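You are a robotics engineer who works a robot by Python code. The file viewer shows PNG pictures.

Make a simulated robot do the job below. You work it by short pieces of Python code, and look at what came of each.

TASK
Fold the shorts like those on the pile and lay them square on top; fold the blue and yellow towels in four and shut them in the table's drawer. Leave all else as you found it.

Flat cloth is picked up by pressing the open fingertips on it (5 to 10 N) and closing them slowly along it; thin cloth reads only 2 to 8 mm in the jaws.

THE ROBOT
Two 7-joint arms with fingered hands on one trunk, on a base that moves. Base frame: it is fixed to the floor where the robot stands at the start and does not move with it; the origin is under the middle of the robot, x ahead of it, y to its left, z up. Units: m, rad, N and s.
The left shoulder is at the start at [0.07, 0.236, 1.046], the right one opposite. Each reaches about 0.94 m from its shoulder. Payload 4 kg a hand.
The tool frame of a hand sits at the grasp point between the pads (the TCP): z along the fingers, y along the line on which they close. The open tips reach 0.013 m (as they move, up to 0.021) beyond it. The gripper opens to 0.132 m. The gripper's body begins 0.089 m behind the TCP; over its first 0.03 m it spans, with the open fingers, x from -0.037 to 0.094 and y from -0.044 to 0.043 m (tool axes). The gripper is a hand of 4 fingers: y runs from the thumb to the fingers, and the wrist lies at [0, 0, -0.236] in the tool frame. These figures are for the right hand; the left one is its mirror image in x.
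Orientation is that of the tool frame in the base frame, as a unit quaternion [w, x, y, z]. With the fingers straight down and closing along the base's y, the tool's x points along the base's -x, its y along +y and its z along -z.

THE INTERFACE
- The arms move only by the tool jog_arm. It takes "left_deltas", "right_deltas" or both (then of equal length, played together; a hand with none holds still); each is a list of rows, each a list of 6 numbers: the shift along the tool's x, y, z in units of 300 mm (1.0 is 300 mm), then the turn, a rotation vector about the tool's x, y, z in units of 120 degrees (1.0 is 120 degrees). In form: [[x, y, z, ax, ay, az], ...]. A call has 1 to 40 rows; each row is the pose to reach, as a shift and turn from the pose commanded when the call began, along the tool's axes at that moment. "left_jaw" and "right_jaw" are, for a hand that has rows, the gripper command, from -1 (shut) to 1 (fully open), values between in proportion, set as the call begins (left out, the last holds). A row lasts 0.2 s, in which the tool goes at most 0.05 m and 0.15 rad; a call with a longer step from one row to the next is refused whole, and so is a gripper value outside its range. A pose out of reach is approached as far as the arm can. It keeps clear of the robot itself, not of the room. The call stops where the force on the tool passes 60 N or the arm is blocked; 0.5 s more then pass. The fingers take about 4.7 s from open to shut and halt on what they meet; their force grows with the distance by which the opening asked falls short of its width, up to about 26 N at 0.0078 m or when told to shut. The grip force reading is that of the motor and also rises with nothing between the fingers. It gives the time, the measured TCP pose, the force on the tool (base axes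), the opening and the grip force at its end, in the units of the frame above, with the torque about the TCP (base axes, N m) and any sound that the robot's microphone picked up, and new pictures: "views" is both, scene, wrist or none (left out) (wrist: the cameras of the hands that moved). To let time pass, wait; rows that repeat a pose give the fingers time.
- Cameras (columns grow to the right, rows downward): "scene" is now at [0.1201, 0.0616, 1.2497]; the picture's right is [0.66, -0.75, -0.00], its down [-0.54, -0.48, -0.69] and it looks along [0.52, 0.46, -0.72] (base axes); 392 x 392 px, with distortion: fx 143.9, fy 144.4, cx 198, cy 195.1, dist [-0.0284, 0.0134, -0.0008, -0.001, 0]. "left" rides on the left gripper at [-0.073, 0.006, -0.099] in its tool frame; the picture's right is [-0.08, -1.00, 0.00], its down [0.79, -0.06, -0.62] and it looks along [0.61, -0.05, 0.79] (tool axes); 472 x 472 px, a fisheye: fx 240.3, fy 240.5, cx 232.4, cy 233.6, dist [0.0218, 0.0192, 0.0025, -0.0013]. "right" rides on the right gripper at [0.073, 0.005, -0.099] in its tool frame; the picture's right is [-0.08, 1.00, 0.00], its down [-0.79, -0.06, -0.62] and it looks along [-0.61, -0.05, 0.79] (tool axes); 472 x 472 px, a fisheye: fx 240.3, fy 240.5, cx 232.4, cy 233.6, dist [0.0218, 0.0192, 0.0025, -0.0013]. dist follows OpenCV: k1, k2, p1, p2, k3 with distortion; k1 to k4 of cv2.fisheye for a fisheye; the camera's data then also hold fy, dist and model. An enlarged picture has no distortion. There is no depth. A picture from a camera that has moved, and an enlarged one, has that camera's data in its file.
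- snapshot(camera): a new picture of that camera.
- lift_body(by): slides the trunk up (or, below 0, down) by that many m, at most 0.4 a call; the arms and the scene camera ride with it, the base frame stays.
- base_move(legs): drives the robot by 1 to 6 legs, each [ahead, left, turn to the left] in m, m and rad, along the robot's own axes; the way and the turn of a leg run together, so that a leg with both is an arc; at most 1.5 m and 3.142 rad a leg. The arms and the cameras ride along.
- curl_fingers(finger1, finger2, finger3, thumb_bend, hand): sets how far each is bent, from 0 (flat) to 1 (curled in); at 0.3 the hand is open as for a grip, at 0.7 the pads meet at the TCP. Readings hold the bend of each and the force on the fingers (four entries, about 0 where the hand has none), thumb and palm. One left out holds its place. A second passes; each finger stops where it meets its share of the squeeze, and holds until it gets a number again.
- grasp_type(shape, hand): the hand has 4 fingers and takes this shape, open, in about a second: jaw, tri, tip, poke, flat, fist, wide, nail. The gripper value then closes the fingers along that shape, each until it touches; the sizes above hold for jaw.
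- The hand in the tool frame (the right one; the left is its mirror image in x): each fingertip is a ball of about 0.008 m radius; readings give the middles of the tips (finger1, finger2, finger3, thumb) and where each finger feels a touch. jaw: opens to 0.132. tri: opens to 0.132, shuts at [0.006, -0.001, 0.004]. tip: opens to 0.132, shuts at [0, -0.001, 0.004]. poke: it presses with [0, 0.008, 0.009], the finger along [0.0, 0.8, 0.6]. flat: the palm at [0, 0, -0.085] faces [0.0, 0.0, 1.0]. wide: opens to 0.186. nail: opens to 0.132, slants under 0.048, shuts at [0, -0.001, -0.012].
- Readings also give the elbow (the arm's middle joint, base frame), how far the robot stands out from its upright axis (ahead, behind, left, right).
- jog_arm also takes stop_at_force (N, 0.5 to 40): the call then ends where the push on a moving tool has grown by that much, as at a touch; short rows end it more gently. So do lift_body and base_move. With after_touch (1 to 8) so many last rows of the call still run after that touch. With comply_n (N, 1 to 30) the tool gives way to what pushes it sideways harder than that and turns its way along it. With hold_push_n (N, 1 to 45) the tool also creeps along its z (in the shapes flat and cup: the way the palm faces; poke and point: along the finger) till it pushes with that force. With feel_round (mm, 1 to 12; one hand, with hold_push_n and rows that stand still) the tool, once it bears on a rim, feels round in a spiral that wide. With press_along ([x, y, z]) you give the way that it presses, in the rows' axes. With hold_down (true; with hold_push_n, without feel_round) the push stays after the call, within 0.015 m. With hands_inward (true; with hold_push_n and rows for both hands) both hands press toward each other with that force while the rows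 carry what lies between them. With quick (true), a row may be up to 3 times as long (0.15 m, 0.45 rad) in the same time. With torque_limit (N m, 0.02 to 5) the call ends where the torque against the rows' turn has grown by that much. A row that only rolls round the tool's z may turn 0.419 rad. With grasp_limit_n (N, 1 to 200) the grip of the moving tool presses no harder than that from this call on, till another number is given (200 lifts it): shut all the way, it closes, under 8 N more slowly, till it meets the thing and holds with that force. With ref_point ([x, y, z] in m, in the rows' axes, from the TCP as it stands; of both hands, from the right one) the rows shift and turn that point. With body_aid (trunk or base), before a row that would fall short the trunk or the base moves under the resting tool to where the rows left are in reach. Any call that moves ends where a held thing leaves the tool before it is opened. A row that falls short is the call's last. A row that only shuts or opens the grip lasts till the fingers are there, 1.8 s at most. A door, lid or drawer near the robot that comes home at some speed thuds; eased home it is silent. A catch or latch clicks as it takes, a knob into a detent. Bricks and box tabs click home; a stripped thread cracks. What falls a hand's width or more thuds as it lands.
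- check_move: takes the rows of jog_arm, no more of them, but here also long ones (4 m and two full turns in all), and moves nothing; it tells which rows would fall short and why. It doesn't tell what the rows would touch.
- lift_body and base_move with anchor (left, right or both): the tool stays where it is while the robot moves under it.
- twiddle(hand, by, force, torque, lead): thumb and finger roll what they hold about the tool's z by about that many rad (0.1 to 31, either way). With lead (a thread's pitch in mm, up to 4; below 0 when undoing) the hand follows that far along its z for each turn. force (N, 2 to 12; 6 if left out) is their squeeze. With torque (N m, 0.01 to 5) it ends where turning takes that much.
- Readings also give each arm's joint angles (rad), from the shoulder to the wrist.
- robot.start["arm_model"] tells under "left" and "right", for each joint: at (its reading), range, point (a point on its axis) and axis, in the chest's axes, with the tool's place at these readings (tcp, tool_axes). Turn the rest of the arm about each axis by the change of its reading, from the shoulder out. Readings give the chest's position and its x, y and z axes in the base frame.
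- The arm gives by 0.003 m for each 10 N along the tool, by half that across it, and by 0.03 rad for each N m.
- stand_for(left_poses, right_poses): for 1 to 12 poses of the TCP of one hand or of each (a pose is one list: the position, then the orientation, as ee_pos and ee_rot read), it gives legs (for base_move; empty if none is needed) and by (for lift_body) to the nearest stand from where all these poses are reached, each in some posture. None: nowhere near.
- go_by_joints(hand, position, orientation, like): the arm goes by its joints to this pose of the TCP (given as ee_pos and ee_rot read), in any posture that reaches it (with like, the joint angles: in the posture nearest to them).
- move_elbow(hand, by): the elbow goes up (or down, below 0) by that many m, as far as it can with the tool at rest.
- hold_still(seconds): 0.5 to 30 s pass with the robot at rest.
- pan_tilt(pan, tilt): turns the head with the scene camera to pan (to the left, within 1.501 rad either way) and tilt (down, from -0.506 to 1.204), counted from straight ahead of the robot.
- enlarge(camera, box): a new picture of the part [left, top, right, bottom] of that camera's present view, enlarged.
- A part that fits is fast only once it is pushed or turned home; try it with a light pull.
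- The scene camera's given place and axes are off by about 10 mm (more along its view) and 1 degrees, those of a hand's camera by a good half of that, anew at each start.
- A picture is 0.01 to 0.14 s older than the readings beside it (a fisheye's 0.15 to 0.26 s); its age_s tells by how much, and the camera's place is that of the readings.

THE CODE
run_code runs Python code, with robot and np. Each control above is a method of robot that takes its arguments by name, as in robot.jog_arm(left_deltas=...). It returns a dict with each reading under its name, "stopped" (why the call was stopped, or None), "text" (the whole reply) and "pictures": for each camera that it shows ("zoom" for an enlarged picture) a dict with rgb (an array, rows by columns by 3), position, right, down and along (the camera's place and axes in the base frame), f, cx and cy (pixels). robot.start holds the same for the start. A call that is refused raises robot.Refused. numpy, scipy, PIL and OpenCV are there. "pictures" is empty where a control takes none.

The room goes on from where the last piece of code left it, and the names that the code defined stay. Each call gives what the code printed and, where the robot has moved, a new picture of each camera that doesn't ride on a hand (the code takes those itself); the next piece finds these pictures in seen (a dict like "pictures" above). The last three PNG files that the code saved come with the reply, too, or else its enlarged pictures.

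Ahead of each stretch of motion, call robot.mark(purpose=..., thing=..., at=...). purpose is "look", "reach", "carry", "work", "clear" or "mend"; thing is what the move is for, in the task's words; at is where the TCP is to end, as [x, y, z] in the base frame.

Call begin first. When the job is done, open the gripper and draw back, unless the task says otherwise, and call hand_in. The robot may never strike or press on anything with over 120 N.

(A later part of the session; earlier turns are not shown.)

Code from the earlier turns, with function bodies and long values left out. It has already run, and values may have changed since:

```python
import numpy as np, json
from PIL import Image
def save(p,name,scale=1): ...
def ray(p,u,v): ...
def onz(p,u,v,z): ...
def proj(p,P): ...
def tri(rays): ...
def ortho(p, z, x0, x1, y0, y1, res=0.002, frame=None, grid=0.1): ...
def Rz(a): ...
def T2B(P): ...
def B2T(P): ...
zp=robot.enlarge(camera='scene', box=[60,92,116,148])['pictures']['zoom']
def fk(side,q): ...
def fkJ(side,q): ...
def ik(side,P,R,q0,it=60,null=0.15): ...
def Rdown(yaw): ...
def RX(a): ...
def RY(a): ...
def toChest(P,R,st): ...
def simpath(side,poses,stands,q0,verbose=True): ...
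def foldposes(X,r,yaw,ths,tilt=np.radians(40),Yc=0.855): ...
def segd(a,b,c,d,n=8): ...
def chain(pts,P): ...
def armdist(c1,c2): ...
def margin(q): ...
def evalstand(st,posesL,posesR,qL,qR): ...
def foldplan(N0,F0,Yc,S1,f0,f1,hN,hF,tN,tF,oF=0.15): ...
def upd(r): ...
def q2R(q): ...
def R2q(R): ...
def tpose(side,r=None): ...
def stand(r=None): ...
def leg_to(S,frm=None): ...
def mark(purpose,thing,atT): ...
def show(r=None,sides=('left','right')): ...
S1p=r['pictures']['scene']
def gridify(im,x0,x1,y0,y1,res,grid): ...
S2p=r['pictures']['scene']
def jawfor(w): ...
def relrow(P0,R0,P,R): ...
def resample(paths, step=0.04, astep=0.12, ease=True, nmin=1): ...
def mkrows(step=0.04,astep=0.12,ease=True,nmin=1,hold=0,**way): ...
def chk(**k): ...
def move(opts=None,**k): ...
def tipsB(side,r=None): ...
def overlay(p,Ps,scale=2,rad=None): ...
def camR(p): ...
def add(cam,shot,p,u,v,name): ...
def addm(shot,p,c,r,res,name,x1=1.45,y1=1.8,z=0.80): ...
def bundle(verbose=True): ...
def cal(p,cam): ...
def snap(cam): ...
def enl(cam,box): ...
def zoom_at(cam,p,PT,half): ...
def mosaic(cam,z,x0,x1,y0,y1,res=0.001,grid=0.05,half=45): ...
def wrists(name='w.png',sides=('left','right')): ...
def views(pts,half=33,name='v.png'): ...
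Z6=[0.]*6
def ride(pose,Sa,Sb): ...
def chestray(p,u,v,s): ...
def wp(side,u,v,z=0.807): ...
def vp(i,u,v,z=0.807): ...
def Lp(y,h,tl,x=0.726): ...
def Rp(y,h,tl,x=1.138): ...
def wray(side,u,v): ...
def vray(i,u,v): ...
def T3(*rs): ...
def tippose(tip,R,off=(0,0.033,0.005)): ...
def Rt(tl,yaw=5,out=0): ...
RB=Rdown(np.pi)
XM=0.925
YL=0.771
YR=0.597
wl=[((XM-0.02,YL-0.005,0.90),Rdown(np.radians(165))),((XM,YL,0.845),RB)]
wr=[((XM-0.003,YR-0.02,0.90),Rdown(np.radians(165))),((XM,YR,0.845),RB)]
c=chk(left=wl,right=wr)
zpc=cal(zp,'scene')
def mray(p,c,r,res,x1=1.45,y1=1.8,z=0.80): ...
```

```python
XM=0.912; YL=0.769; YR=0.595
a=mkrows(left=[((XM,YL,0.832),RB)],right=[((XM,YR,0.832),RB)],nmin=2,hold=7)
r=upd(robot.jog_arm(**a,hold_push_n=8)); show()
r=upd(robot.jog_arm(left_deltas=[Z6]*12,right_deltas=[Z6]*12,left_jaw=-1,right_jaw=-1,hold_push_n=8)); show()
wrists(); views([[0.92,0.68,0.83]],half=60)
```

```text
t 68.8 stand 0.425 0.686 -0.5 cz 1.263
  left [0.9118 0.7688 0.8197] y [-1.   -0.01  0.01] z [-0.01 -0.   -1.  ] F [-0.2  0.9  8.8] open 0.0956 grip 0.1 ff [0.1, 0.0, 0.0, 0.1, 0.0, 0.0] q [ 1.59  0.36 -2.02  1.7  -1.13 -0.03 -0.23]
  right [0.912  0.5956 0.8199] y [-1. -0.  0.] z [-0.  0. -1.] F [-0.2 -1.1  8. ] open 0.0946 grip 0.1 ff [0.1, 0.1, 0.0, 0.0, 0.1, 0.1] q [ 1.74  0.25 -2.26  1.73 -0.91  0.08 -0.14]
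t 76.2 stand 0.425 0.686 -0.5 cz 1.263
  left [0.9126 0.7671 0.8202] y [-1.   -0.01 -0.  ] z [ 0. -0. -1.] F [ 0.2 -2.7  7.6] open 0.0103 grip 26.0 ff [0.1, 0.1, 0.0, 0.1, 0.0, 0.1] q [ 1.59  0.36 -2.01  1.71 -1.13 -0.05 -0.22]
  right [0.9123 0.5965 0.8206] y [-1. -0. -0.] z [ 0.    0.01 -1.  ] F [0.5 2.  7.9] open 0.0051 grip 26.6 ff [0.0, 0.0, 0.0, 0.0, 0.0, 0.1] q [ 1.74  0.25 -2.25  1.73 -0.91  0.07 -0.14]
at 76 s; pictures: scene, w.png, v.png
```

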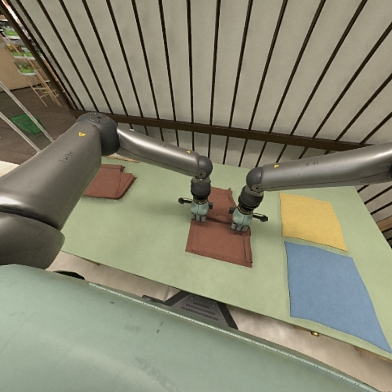

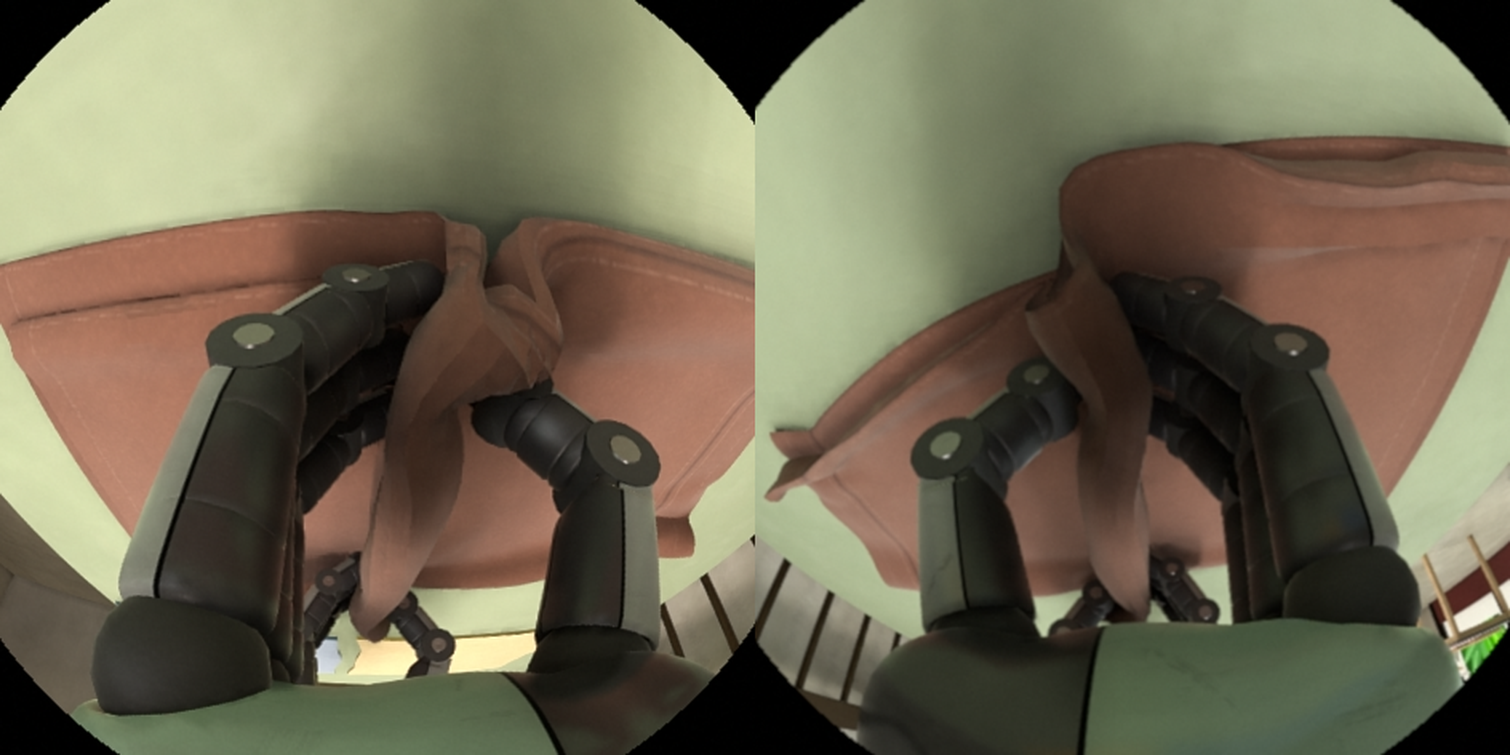

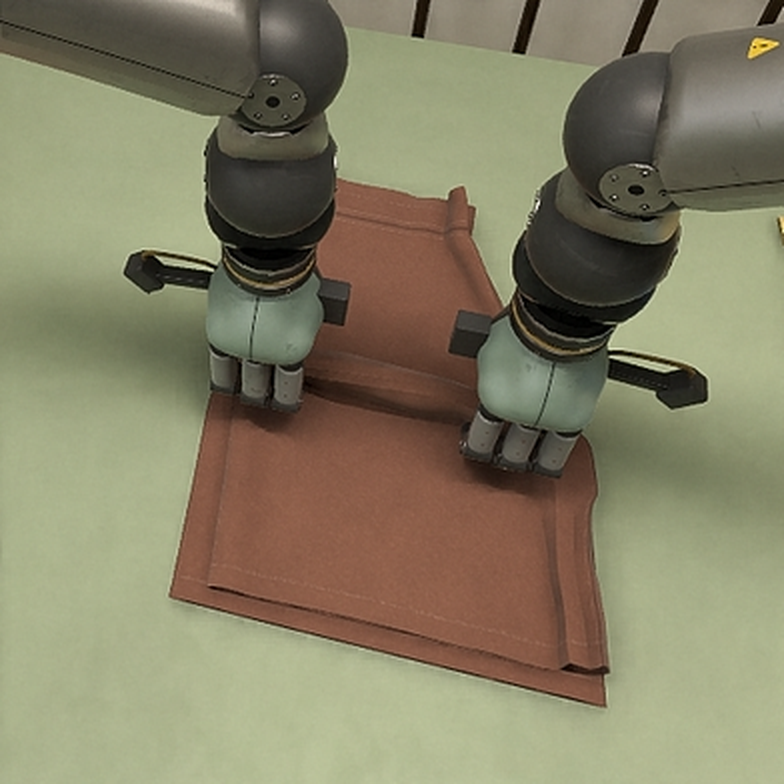

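```python
print(vp(0,170,597),vp(0,606,706),vp(0,208,586,.811),vp(0,608,672,.811),vp(0,475,205),vp(0,338,180,0.815))
mark('carry','shorts',[XM,YL,1.07])
r=move(left=[((XM,YL-0.002,0.91),RB)],right=[((XM,YR+0.001,0.91),RB)],step=0.022); show()
wrists(); views([[0.92,0.68,0.86]],half=60)
```

```text
[0.744 0.797 0.807] [0.748 0.514 0.807] [0.756 0.774 0.811] [0.767 0.515 0.811] [1.142 0.635 0.807] [1.134 0.76  0.815]
t 78.1 stand 0.425 0.686 -0.5 cz 1.262
  left [0.9115 0.7679 0.9055] y [-1. -0.  0.] z [-0.  0. -1.] F [-0.4 -3.  -1. ] open 0.0093 grip 25.8 ff [0.1, 0.0, 0.0, 0.0, 0.0, 0.0] q [ 1.78  0.39 -1.99  1.83 -1.2   0.11 -0.14]
  right [0.9114 0.5961 0.9057] y [-1.    0.    0.01] z [-0.01 -0.   -1.  ] F [-0.2  3.1 -0.2] open 0.0049 grip 26.1 ff [0.0, 0.0, 0.0, 0.0, 0.1, 0.1] q [ 1.91  0.3  -2.17  1.84 -1.02  0.2  -0.09]
at 79 s; pictures: scene, w.png, v.png
```

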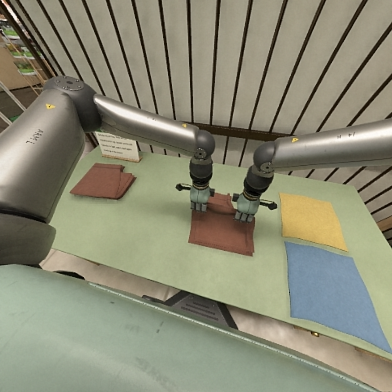

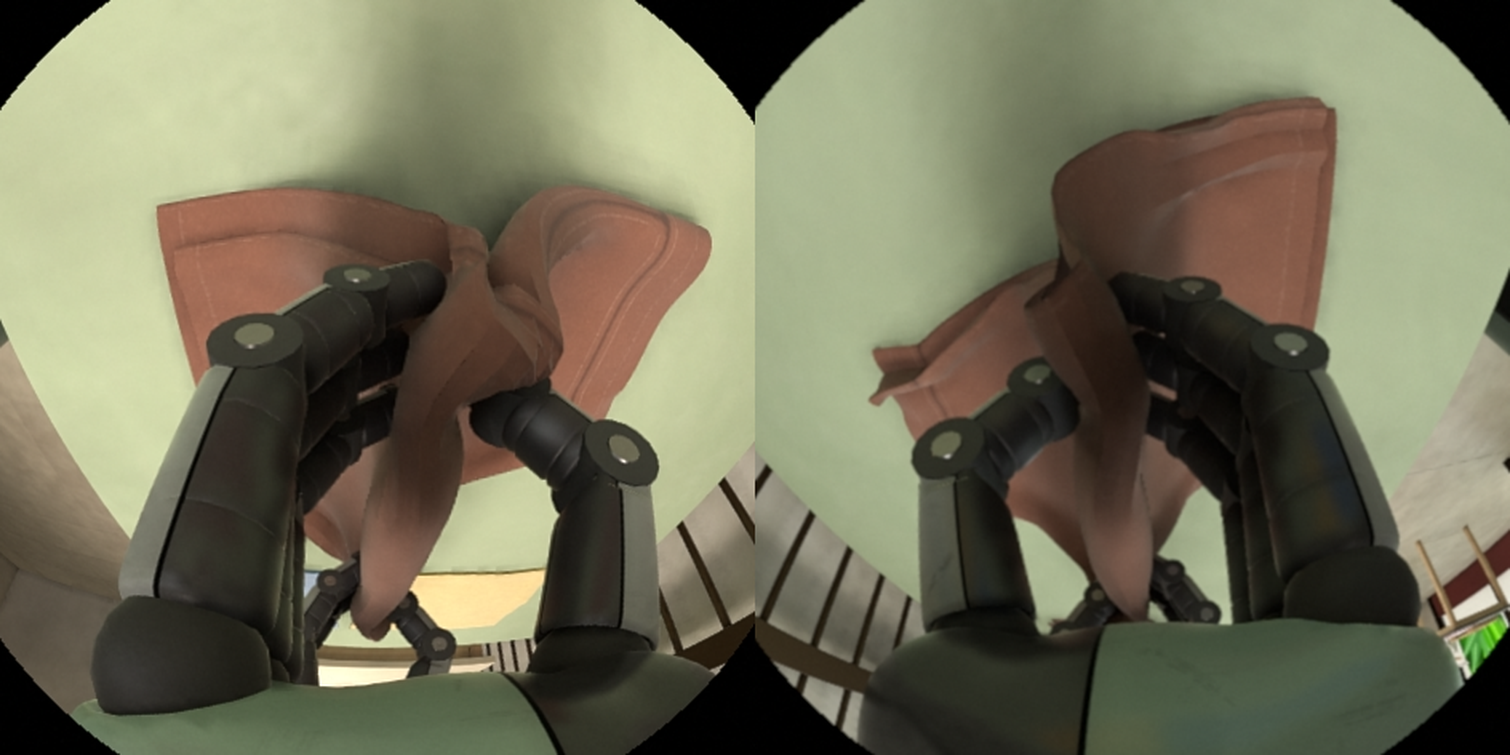

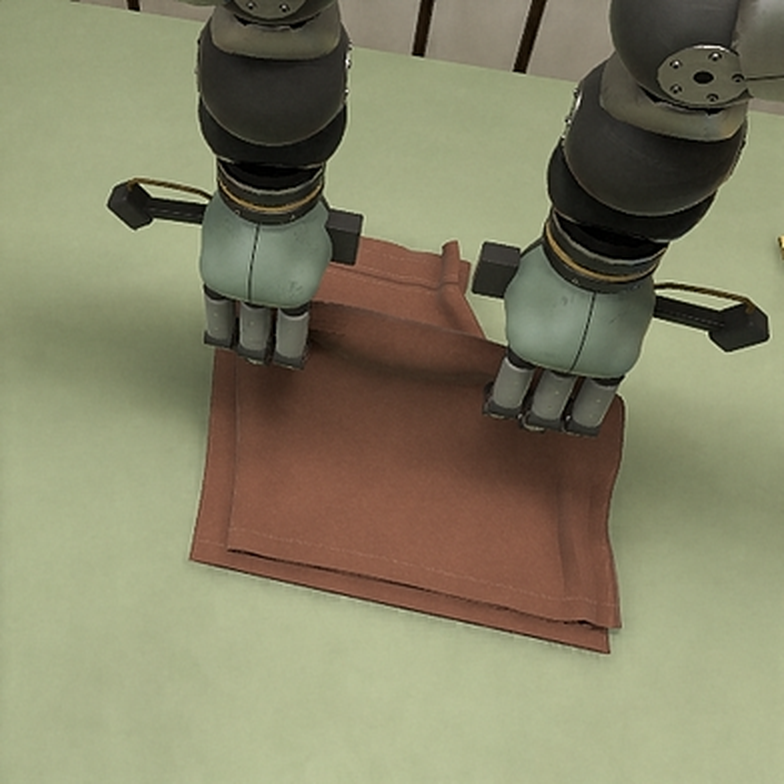

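```python
def RT(tl,yaw=0): return Rz(np.radians(yaw))@RY(-np.radians(tl))@RB
yl,yr=0.7665,0.5975
wl=[((XM+0.005,yl,1.02),RT(3)),((XM+0.06,yl,1.075),RT(10)),((1.135,yl,1.09),RT(22))]
wr=[((XM+0.005,yr,1.02),RT(3)),((XM+0.06,yr,1.075),RT(10)),((1.135,yr,1.09),RT(22))]
c=chk(left=wl,right=wr)
if 'every row' in c['text']:
    mark('carry','shorts',[1.15,1.50,1.08])
    r=move(left=wl,right=wr,step=0.03); show()
    wrists(); views([[1.1,0.68,0.97]],half=60)
```

```text
every row is in reach
left fingertips at the last pose, as now bent (base frame): [[0.813, 1.123, 1.087], [0.816, 1.1, 1.084], [0.826, 1.079, 1.087], [0.836, 1.107, 1.096]]
right fingertips at the last pose, as now bent (base frame): [[0.881, 0.917, 1.088], [0.87, 0.938, 1.086], [0.867, 0.961, 1.088], [0.89, 0.945, 1.096]]
t 83.7 stand 0.425 0.686 -0.5 cz 1.264
  left [1.1366 0.7653 1.0902] y [-0.93  0.01 -0.37] z [ 0.37 -0.   -0.93] F [-0.2 -3.4 -0.8] open 0.0091 grip 26.8 ff [0.0, 0.0, 0.1, 0.0, 0.0, 0.0] q [ 2.08  0.2  -2.1   1.28 -1.12  0.26 -0.46]
  right [1.1349 0.5965 1.0916] y [-0.93  0.   -0.38] z [ 0.38 -0.   -0.93] F [-0.7  3.6 -0.9] open 0.0047 grip 26.2 ff [0.0, 0.1, 0.0, 0.0, 0.1, 0.0] q [ 2.12  0.17 -2.17  1.3  -1.04  0.3  -0.41]
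at 85 s; pictures: scene, w.png, v.png
```

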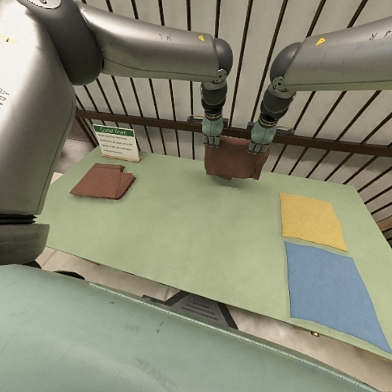

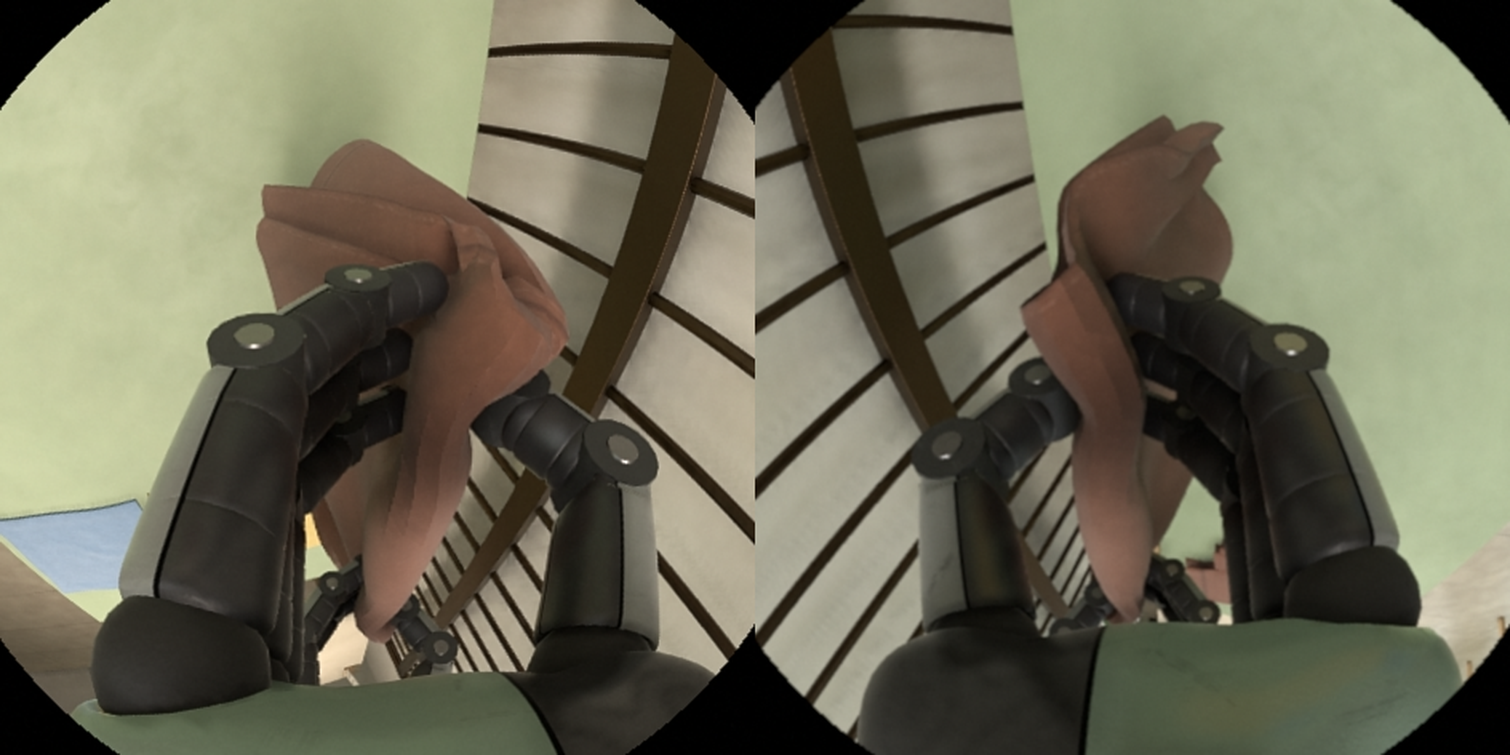

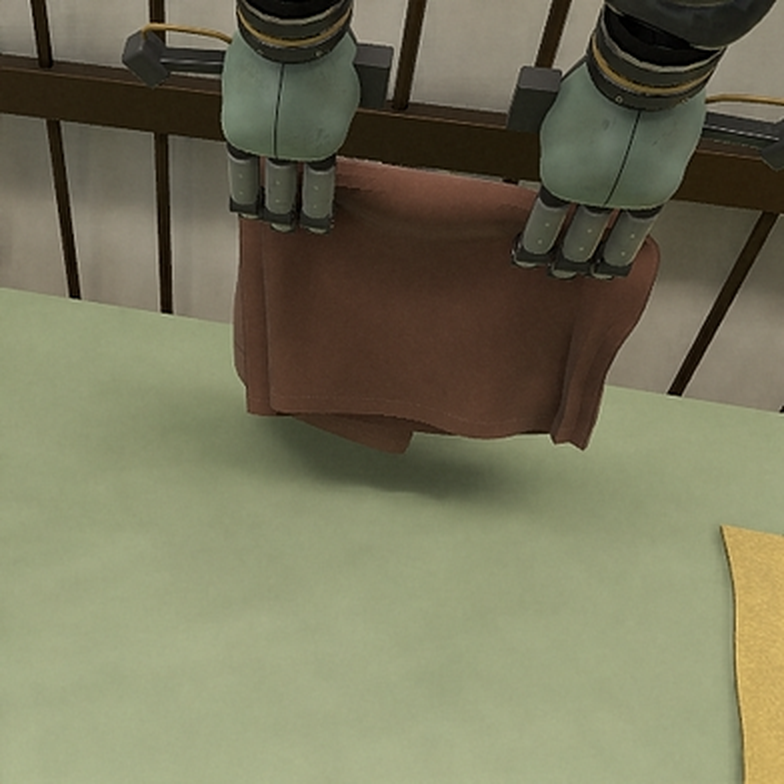

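```python
print('hem inner low',T3(vray(0,247,413),wray('left',263,185)))
print('hem inner top',T3(vray(0,273,412),wray('left',257,230)))
print('hem outer',T3(vray(0,586,449),wray('right',1222,127)),T3(vray(0,586,449),wray('right',1166,117)))
PO=np.array([0.882,1.520,0]); PA=np.radians(7.2)
def P2T(u,v,z): return PO+Rz(PA)@np.array([u,v,z])
def T2P(P): return Rz(-PA)@(np.array(P)-PO)
s=stand(); mid=(tpose('left')[0]+tpose('right')[0])/2
rel=Rz(-s[2])@(mid-[s[0],s[1],0]); h=np.radians(6.0)+s[2]
tgt=P2T(0.255,-0.14,0); b=tgt-Rz(h)@np.array([rel[0],rel[1],0]); print(b,tgt)
upd(robot.pan_tilt(pan=0.0,tilt=0.8))
r=upd(robot.base_move(legs=[leg_to((b[0],b[1],h))])); show()
print(T2P(tpose('left')[0]),T2P(tpose('right')[0]))
wrists(); views([P2T(0.15,-0.14,0.9)],half=60)
```

```text
hem inner low (array([1.117 , 0.7892, 0.9166]), [0.002, 0.002])
hem inner top (array([1.1094, 0.7652, 0.9314]), [0.004, 0.004])
hem outer (array([1.1344, 0.5284, 0.9248]), [0.0029, 0.0029]) (array([1.1815, 0.5184, 0.8842]), [0.0068, 0.0068])
[0.44481951 1.34337858 0.        ] [1.1525359  1.41306392 0.        ]
t 91.9 stand 0.444 1.329 5.4 cz 1.264
  left [1.1462 1.4839 1.0899] y [-0.92 -0.09 -0.37] z [ 0.37  0.04 -0.93] F [ 0.1 -3.3 -1.2] open 0.0091 grip 25.8 ff [0.0, 0.1, 0.0, 0.1, 0.1, 0.1] q [ 2.08  0.2  -2.1   1.28 -1.12  0.26 -0.46]
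  right [1.1617 1.3161 1.0915] y [-0.92 -0.09 -0.38] z [ 0.38  0.04 -0.92] F [-0.4  3.4 -1.2] open 0.0047 grip 25.9 ff [0.0, 0.1, 0.0, 0.0, 0.0, 0.1] q [ 2.12  0.17 -2.17  1.3  -1.04  0.29 -0.41]
[ 0.25758012 -0.06889013  1.0899    ] [ 0.25193189 -0.2373968   1.0915    ]
at 93 s; pictures: scene, w.png, v.png
```

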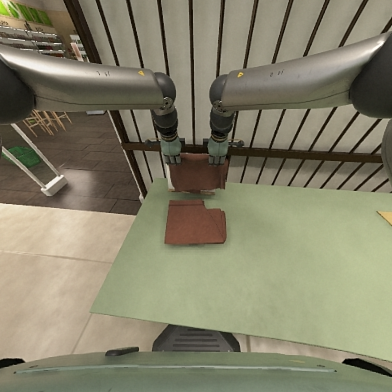

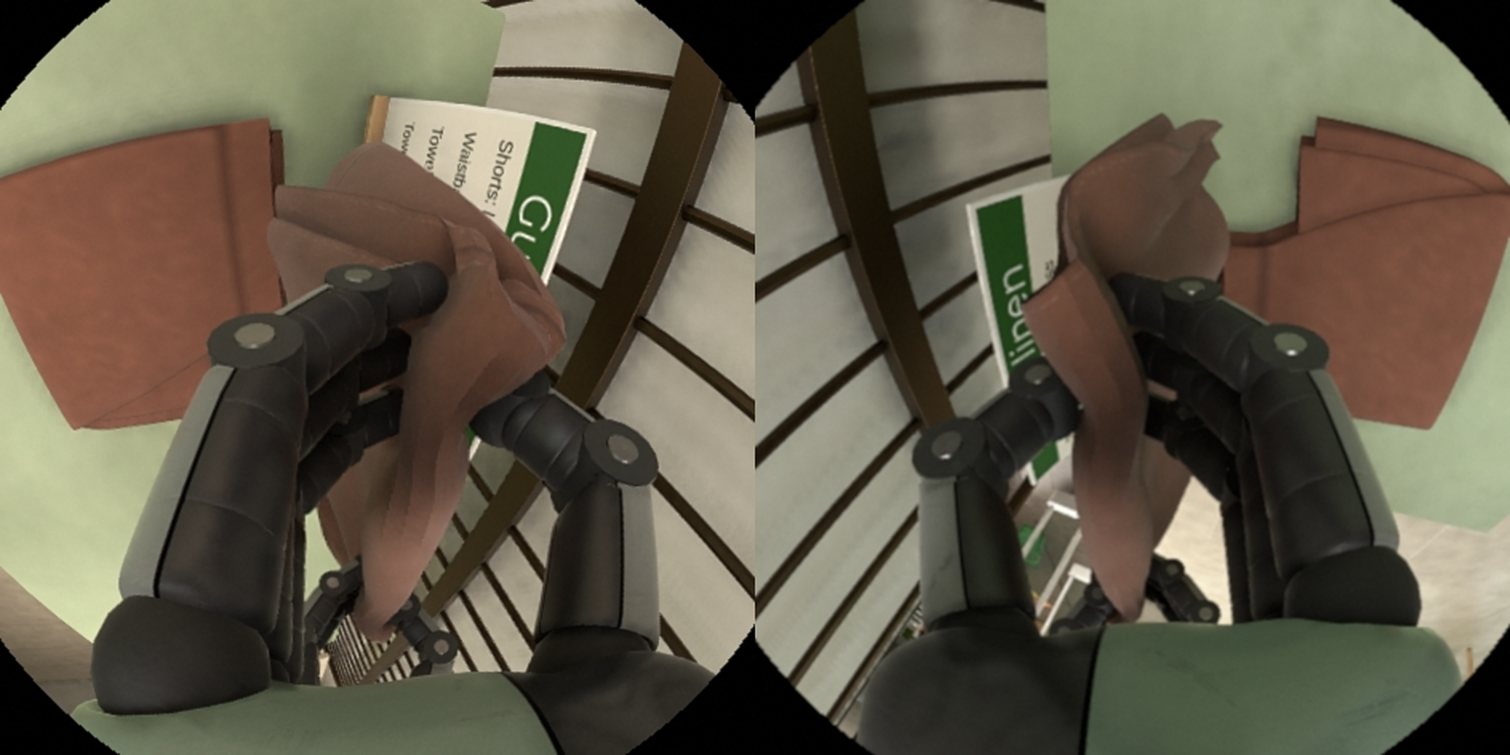

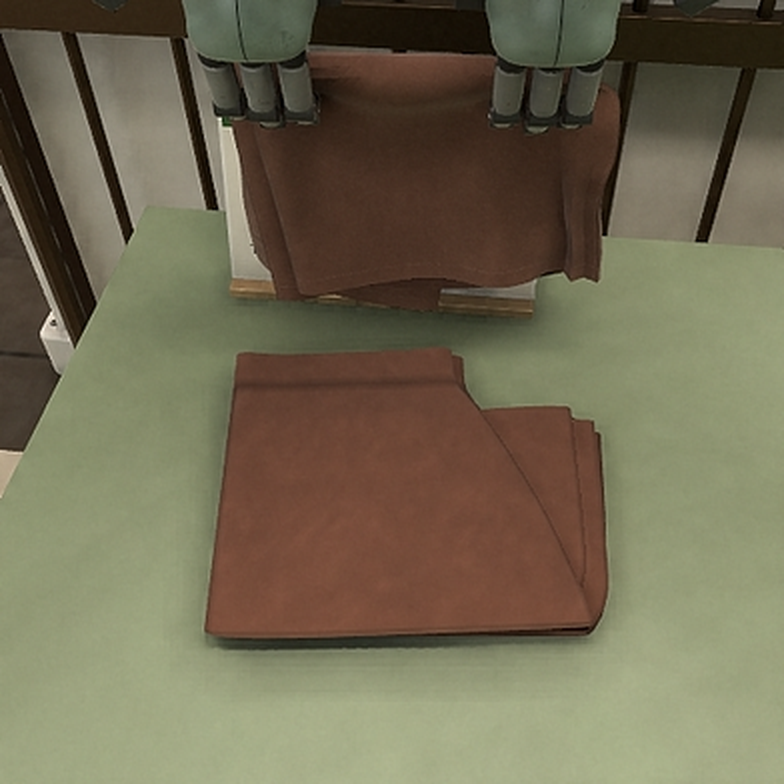

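```python
def TP(*rs):
    P,e=tri(rs); return T2P(B2T(P)).round(4),e
for n,uv in dict(NL=(206,632),NR=(590,626),FL=(237,353),bandR=(449,349),hem=(570,407)).items(): print(n,T2P(vp(0,*uv,0.829)).round(3))
print('FL',TP(vray(0,237,353),wray('left',268,118)))
print('NL',TP(vray(0,206,632),wray('right',1430,429)))
print('NR',TP(vray(0,590,626),wray('left',78,428)))
print('hem',TP(vray(0,570,407),wray('right',1302,138)))
print('my hem inner low',TP(vray(0,279,299),wray('left',276,184)))
print('my hem inner top',TP(vray(0,303,296),wray('left',270,225)))
print('my hem outer',TP(vray(0,600,281),wray('right',1220,123)),TP(vray(0,600,281),wray('right',1165,114)))
print('my waist L',TP(vray(0,262,262),wray('left',365,142)))
o,d=vray(0,437,311)
for z in (0.85,0.86,0.87,0.88): print('waist R?',T2P(B2T(o+d*(z-o[2])/d[2])).round(3))
views([P2T(0.26,-0.07,0.92),P2T(0.26,-0.22,0.92)],half=22)
```

```text
NL [-0.004 -0.005  0.829]
NR [-0.006 -0.275  0.829]
FL [0.263 0.004 0.829]
bandR [ 0.263 -0.187  0.829]
hem [ 0.192 -0.288  0.829]
FL (array([ 0.2526, -0.002 ,  0.8407]), [0.0031, 0.0031])
NL (array([-0.002 , -0.0035,  0.8288]), [0.0017, 0.0017])
NR (array([-0.003 , -0.2798,  0.8313]), [0.0055, 0.0055])
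hem (array([ 0.1987, -0.2912,  0.821 ]), [0.0014, 0.0014])
my hem inner low (array([ 0.2475, -0.0461,  0.9114]), [0.002, 0.002])
my hem inner top (array([ 0.2395, -0.069 ,  0.9236]), [0.0038, 0.0038])
my hem outer (array([ 0.2517, -0.3082,  0.9219]), [0.0023, 0.0023]) (array([ 0.2997, -0.3187,  0.8782]), [0.0056, 0.0056])
my waist L (array([ 0.3172, -0.0221,  0.8899]), [0.0013, 0.0013])
waist R? [ 0.291 -0.177  0.85 ]
waist R? [ 0.281 -0.177  0.86 ]
waist R? [ 0.271 -0.177  0.87 ]
waist R? [ 0.261 -0.176  0.88 ]
at 94 s; pictures: v.png
```

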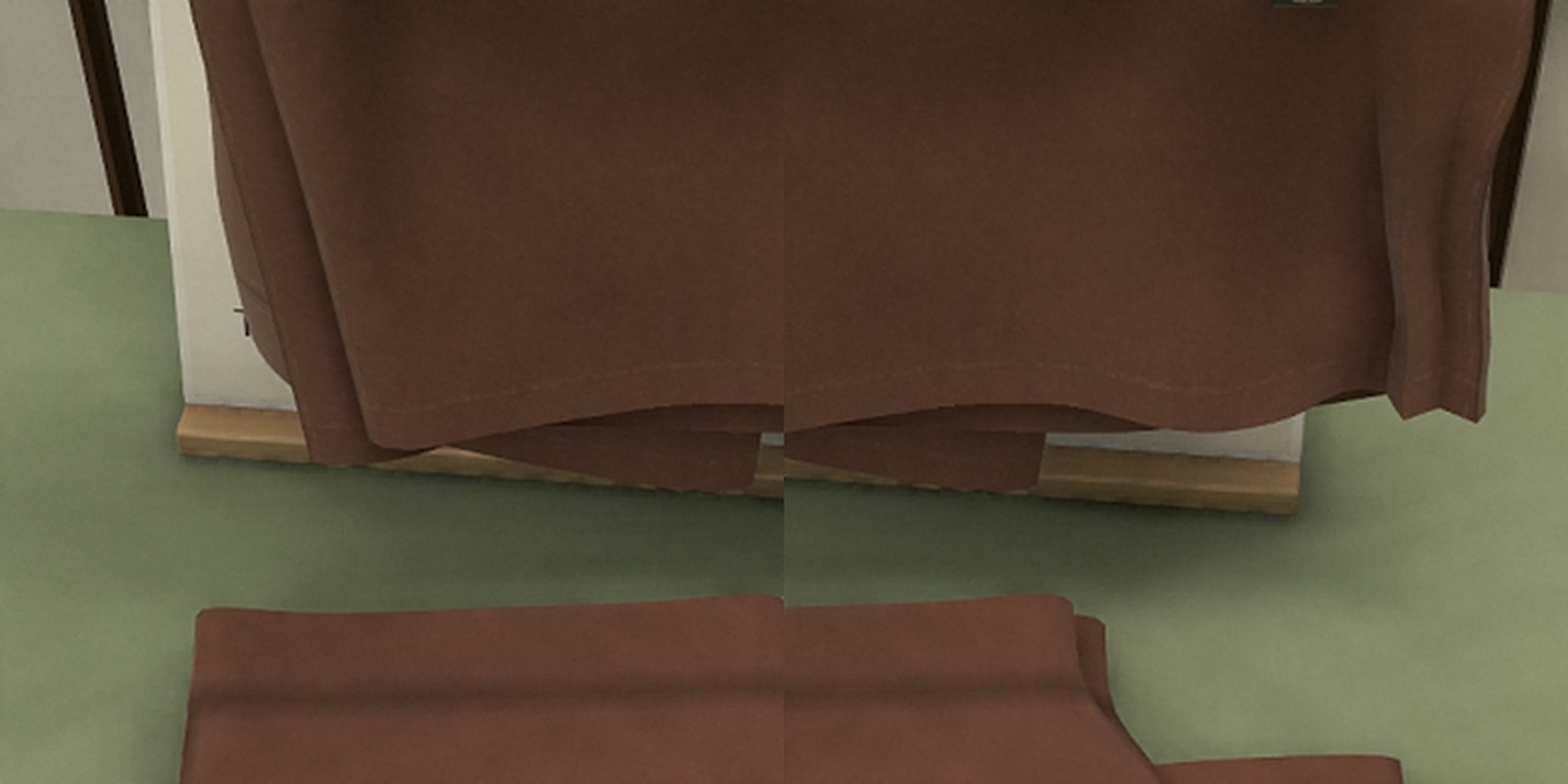

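```python
VL,VR=-0.052,-0.2195
def PL(u,h,tl): return (P2T(u,VL,0.83+h),RT(tl,7.0))
def PR(u,h,tl): return (P2T(u,VR,0.83+h),RT(tl,7.0))
pts=[(0.248,0.228,26),(0.218,0.180,33),(0.178,0.157,38)]
c=chk(left=[PL(*p) for p in pts],right=[PR(*p) for p in pts])
if 'every row' in c['text']:
    mark('carry','shorts',P2T(0.04,VL,0.86))
    r=move(left=[PL(*p) for p in pts],right=[PR(*p) for p in pts],step=0.016,astep=0.06); show()
    wrists(); views([P2T(0.15,-0.14,0.88)],half=45)
```

```text
every row is in reach
left fingertips at the last pose, as now bent (base frame): [[0.503, 1.783, 0.987], [0.51, 1.761, 0.982], [0.522, 1.74, 0.985], [0.525, 1.768, 0.998]]
right fingertips at the last pose, as now bent (base frame): [[0.596, 1.59, 0.985], [0.584, 1.61, 0.981], [0.576, 1.632, 0.985], [0.598, 1.617, 0.996]]
t 96.5 stand 0.444 1.329 5.4 cz 1.263
  left [1.0653 1.4904 0.9874] y [-0.78 -0.1  -0.62] z [ 0.61  0.08 -0.79] F [ 0.2 -1.5 -0.6] open 0.0091 grip 25.8 ff [0.0, 0.1, 0.1, 0.0, 0.0, 0.1] q [ 1.98  0.37 -2.16  1.9  -1.   -0.44 -0.06]
  right [1.086  1.3244 0.9875] y [-0.78 -0.1  -0.61] z [ 0.61  0.07 -0.79] F [-0.9  1.4 -0.6] open 0.0047 grip 26.1 ff [0.1, 0.0, 0.0, 0.1, 0.0, 0.0] q [ 2.02  0.26 -2.21  1.85 -0.93 -0.38 -0.06]
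at 97 s; pictures: scene, w.png, v.png
```

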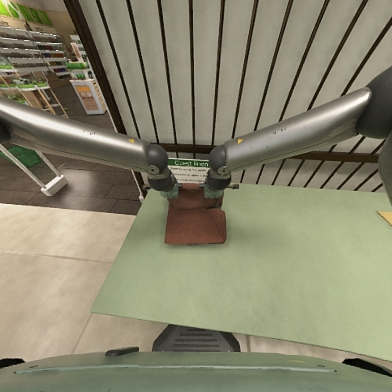

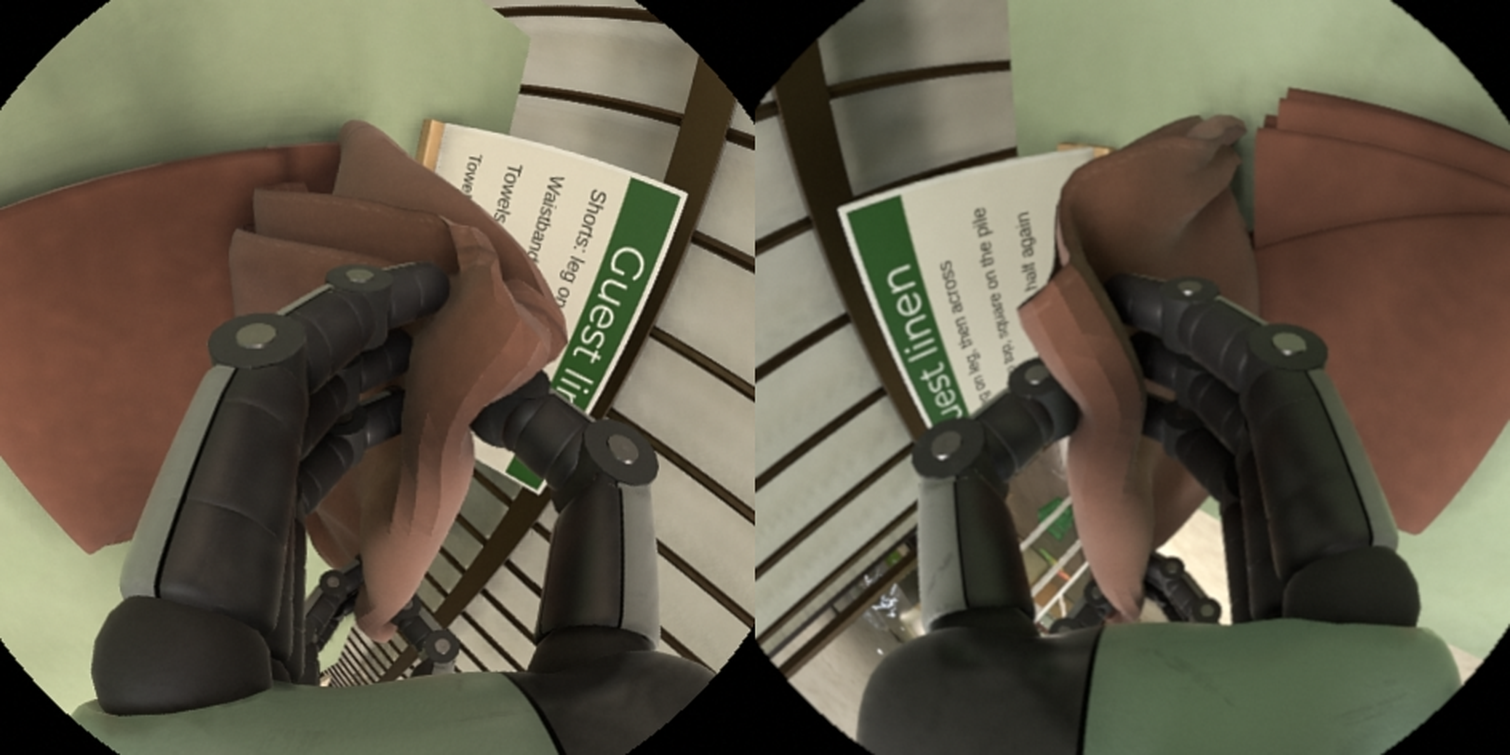

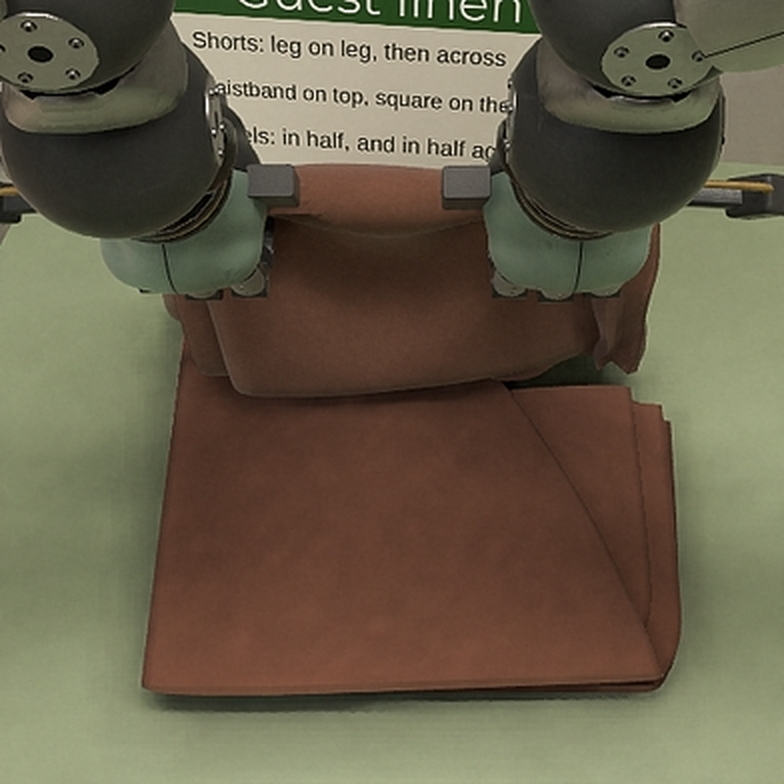

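```python
a1=enl('left',[120,50,280,210]); a2=enl('right',[220,40,380,200])
im=np.hstack([a1['rgb'],a2['rgb']]); im=(255*(im/255.)**0.7).astype(np.uint8); Image.fromarray(im).resize((1510,755),Image.LANCZOS).save('a.png')
views([P2T(0.19,-0.06,0.85),P2T(0.19,-0.24,0.85)],half=18)
```

```text
at 97 s; pictures: a.png, v.png
```

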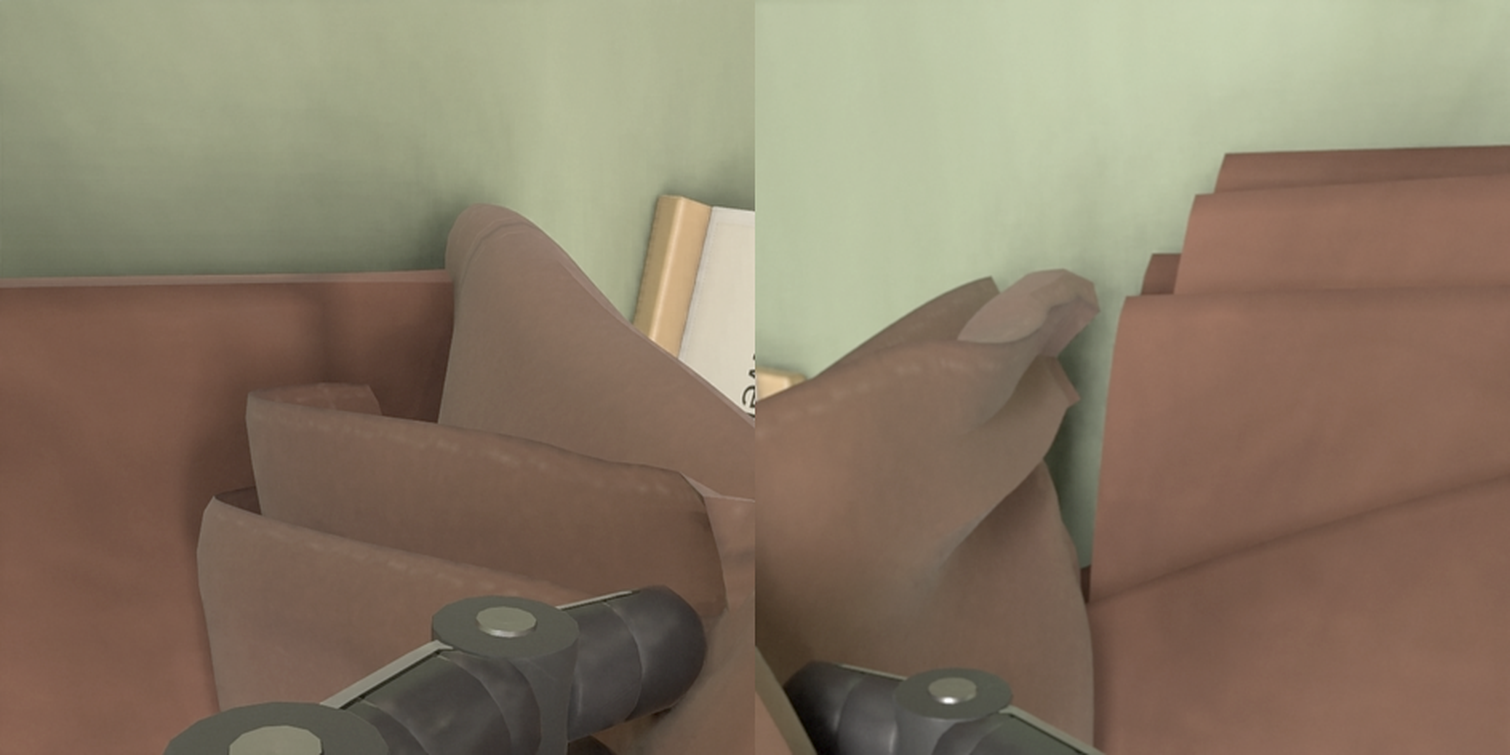

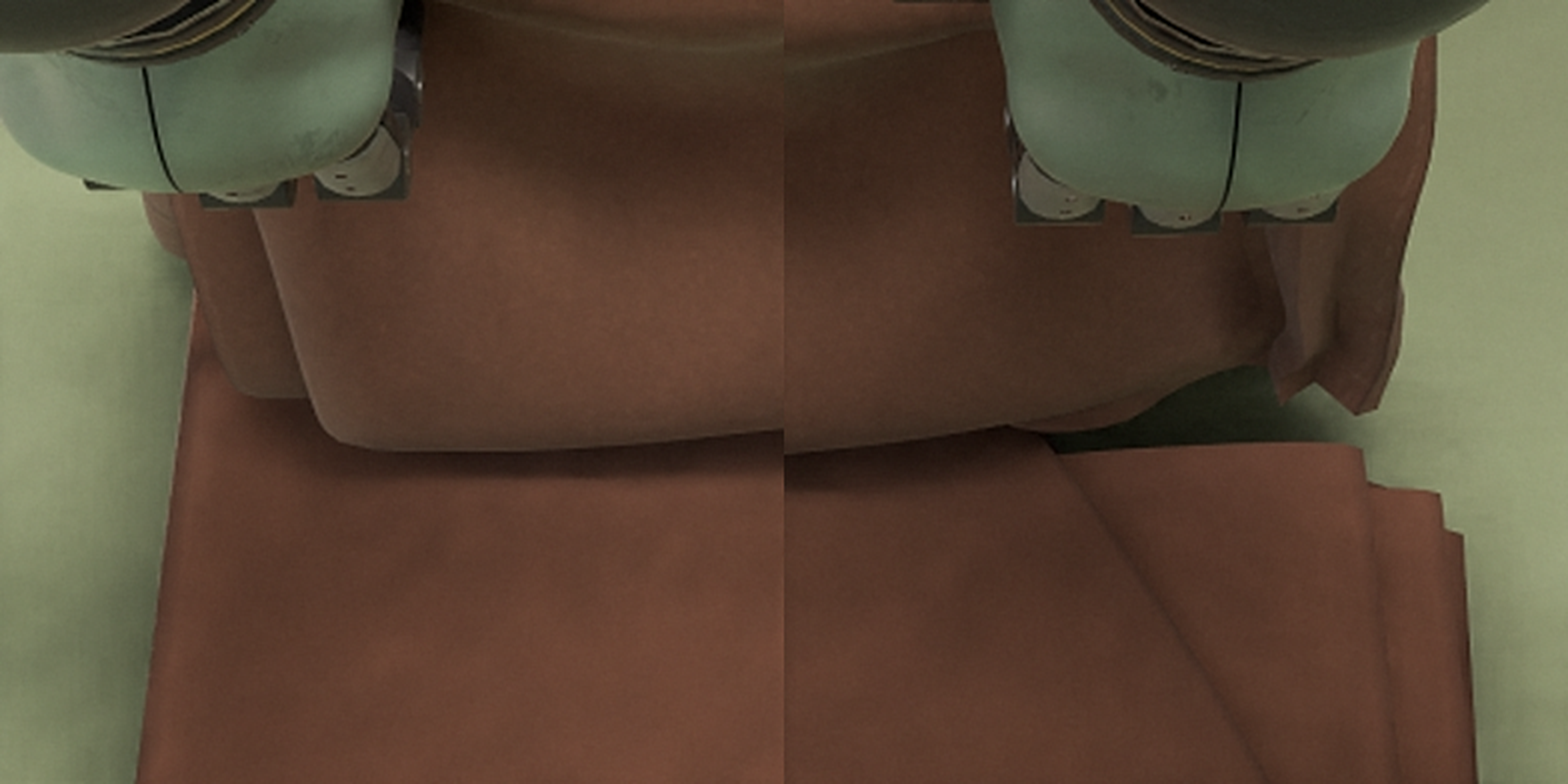

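```python
pts=[(0.135,0.133,42),(0.085,0.085,48),(0.047,0.042,54)]
c=chk(left=[PL(*p) for p in pts],right=[PR(*p) for p in pts])
if 'every row' in c['text']:
    r=move(left=[PL(*p) for p in pts],right=[PR(*p) for p in pts],step=0.018,astep=0.06); show()
    wrists(); views([P2T(0.13,-0.14,0.85)],half=45)
```

```text
left hand would fall short: row 5, 6 (row 5: the arm would meet the other arm; short by 0.005 m and 0.017 rad; another posture of the arm reaches the last pose; with body_aid the robot looks for a place from which the rows are in reach)
right hand would fall short: row 6 (row 6: the arm would meet the other arm; short by 0.013 m and 0.017 rad; another posture of the arm reaches the last pose; with body_aid the robot looks for a place from which the rows are in reach)
left fingertips at the last pose, as now bent (base frame): [[0.386, 1.725, 0.873], [0.394, 1.703, 0.867], [0.404, 1.683, 0.872], [0.404, 1.708, 0.887]]
right fingertips at the last pose, as now bent (base frame): [[0.48, 1.533, 0.87], [0.468, 1.553, 0.865], [0.46, 1.574, 0.872], [0.478, 1.558, 0.884]]
at 97 s; pictures: scene
```

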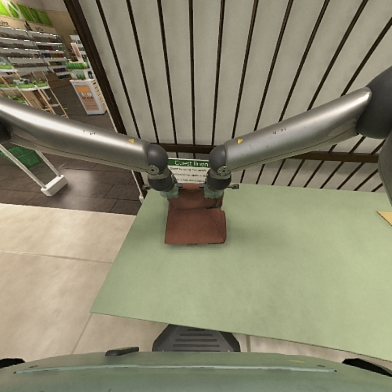

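```python
def splay(R,deg,side):
    # wrist moves outward (left hand to +Y, right hand to -Y)
    for sg in (1,-1):
        R2=R@RY(np.radians(deg)*sg)
        if (-R2[1,2]+R[1,2])*(1 if side=='left' else -1)>=0: return R2
def PL(u,h,tl,sp=0): return (P2T(u,VL,0.83+h),splay(RT(tl,7.0),sp,'left'))
def PR(u,h,tl,sp=0): return (P2T(u,VR,0.83+h),splay(RT(tl,7.0),sp,'right'))
for sp in (3,5,7):
    pts=[(0.135,0.133,42,sp*.3),(0.085,0.085,47,sp*.7),(0.047,0.042,52,sp)]
    c=chk(left=[PL(*p) for p in pts],right=[PR(*p) for p in pts])
    if 'every row' in c['text']: break
print(sp)
if 'every row' in c['text']:
    r=move(left=[PL(*p) for p in pts],right=[PR(*p) for p in pts],step=0.018,astep=0.06); show()
    wrists(); views([P2T(0.13,-0.14,0.85)],half=45)
```

```text
every row is in reach
left fingertips at the last pose, as now bent (base frame): [[0.387, 1.725, 0.872], [0.394, 1.703, 0.867], [0.403, 1.682, 0.873], [0.405, 1.708, 0.887]]
right fingertips at the last pose, as now bent (base frame): [[0.48, 1.533, 0.87], [0.468, 1.553, 0.865], [0.459, 1.574, 0.872], [0.479, 1.558, 0.884]]
3
t 100.3 stand 0.444 1.329 5.4 cz 1.263
  left [0.9341 1.4752 0.8714] y [-0.61 -0.07 -0.79] z [ 0.79  0.04 -0.62] F [ 0.6 -1.  -0.3] open 0.0091 grip 25.6 ff [0.0, 0.0, 0.0, 0.1, 0.0, 0.1] q [ 1.65  0.07 -2.38  2.15 -1.45 -1.15  0.82]
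  right [0.9564 1.3094 0.8722] y [-0.61 -0.07 -0.79] z [ 0.78  0.15 -0.61] F [-0.9  1.2 -0.7] open 0.0047 grip 25.9 ff [0.1, 0.0, 0.1, 0.0, 0.0, 0.0] q [ 1.62  0.1  -2.3   2.12 -1.37 -1.17  0.62]
at 101 s; pictures: scene, w.png, v.png
```

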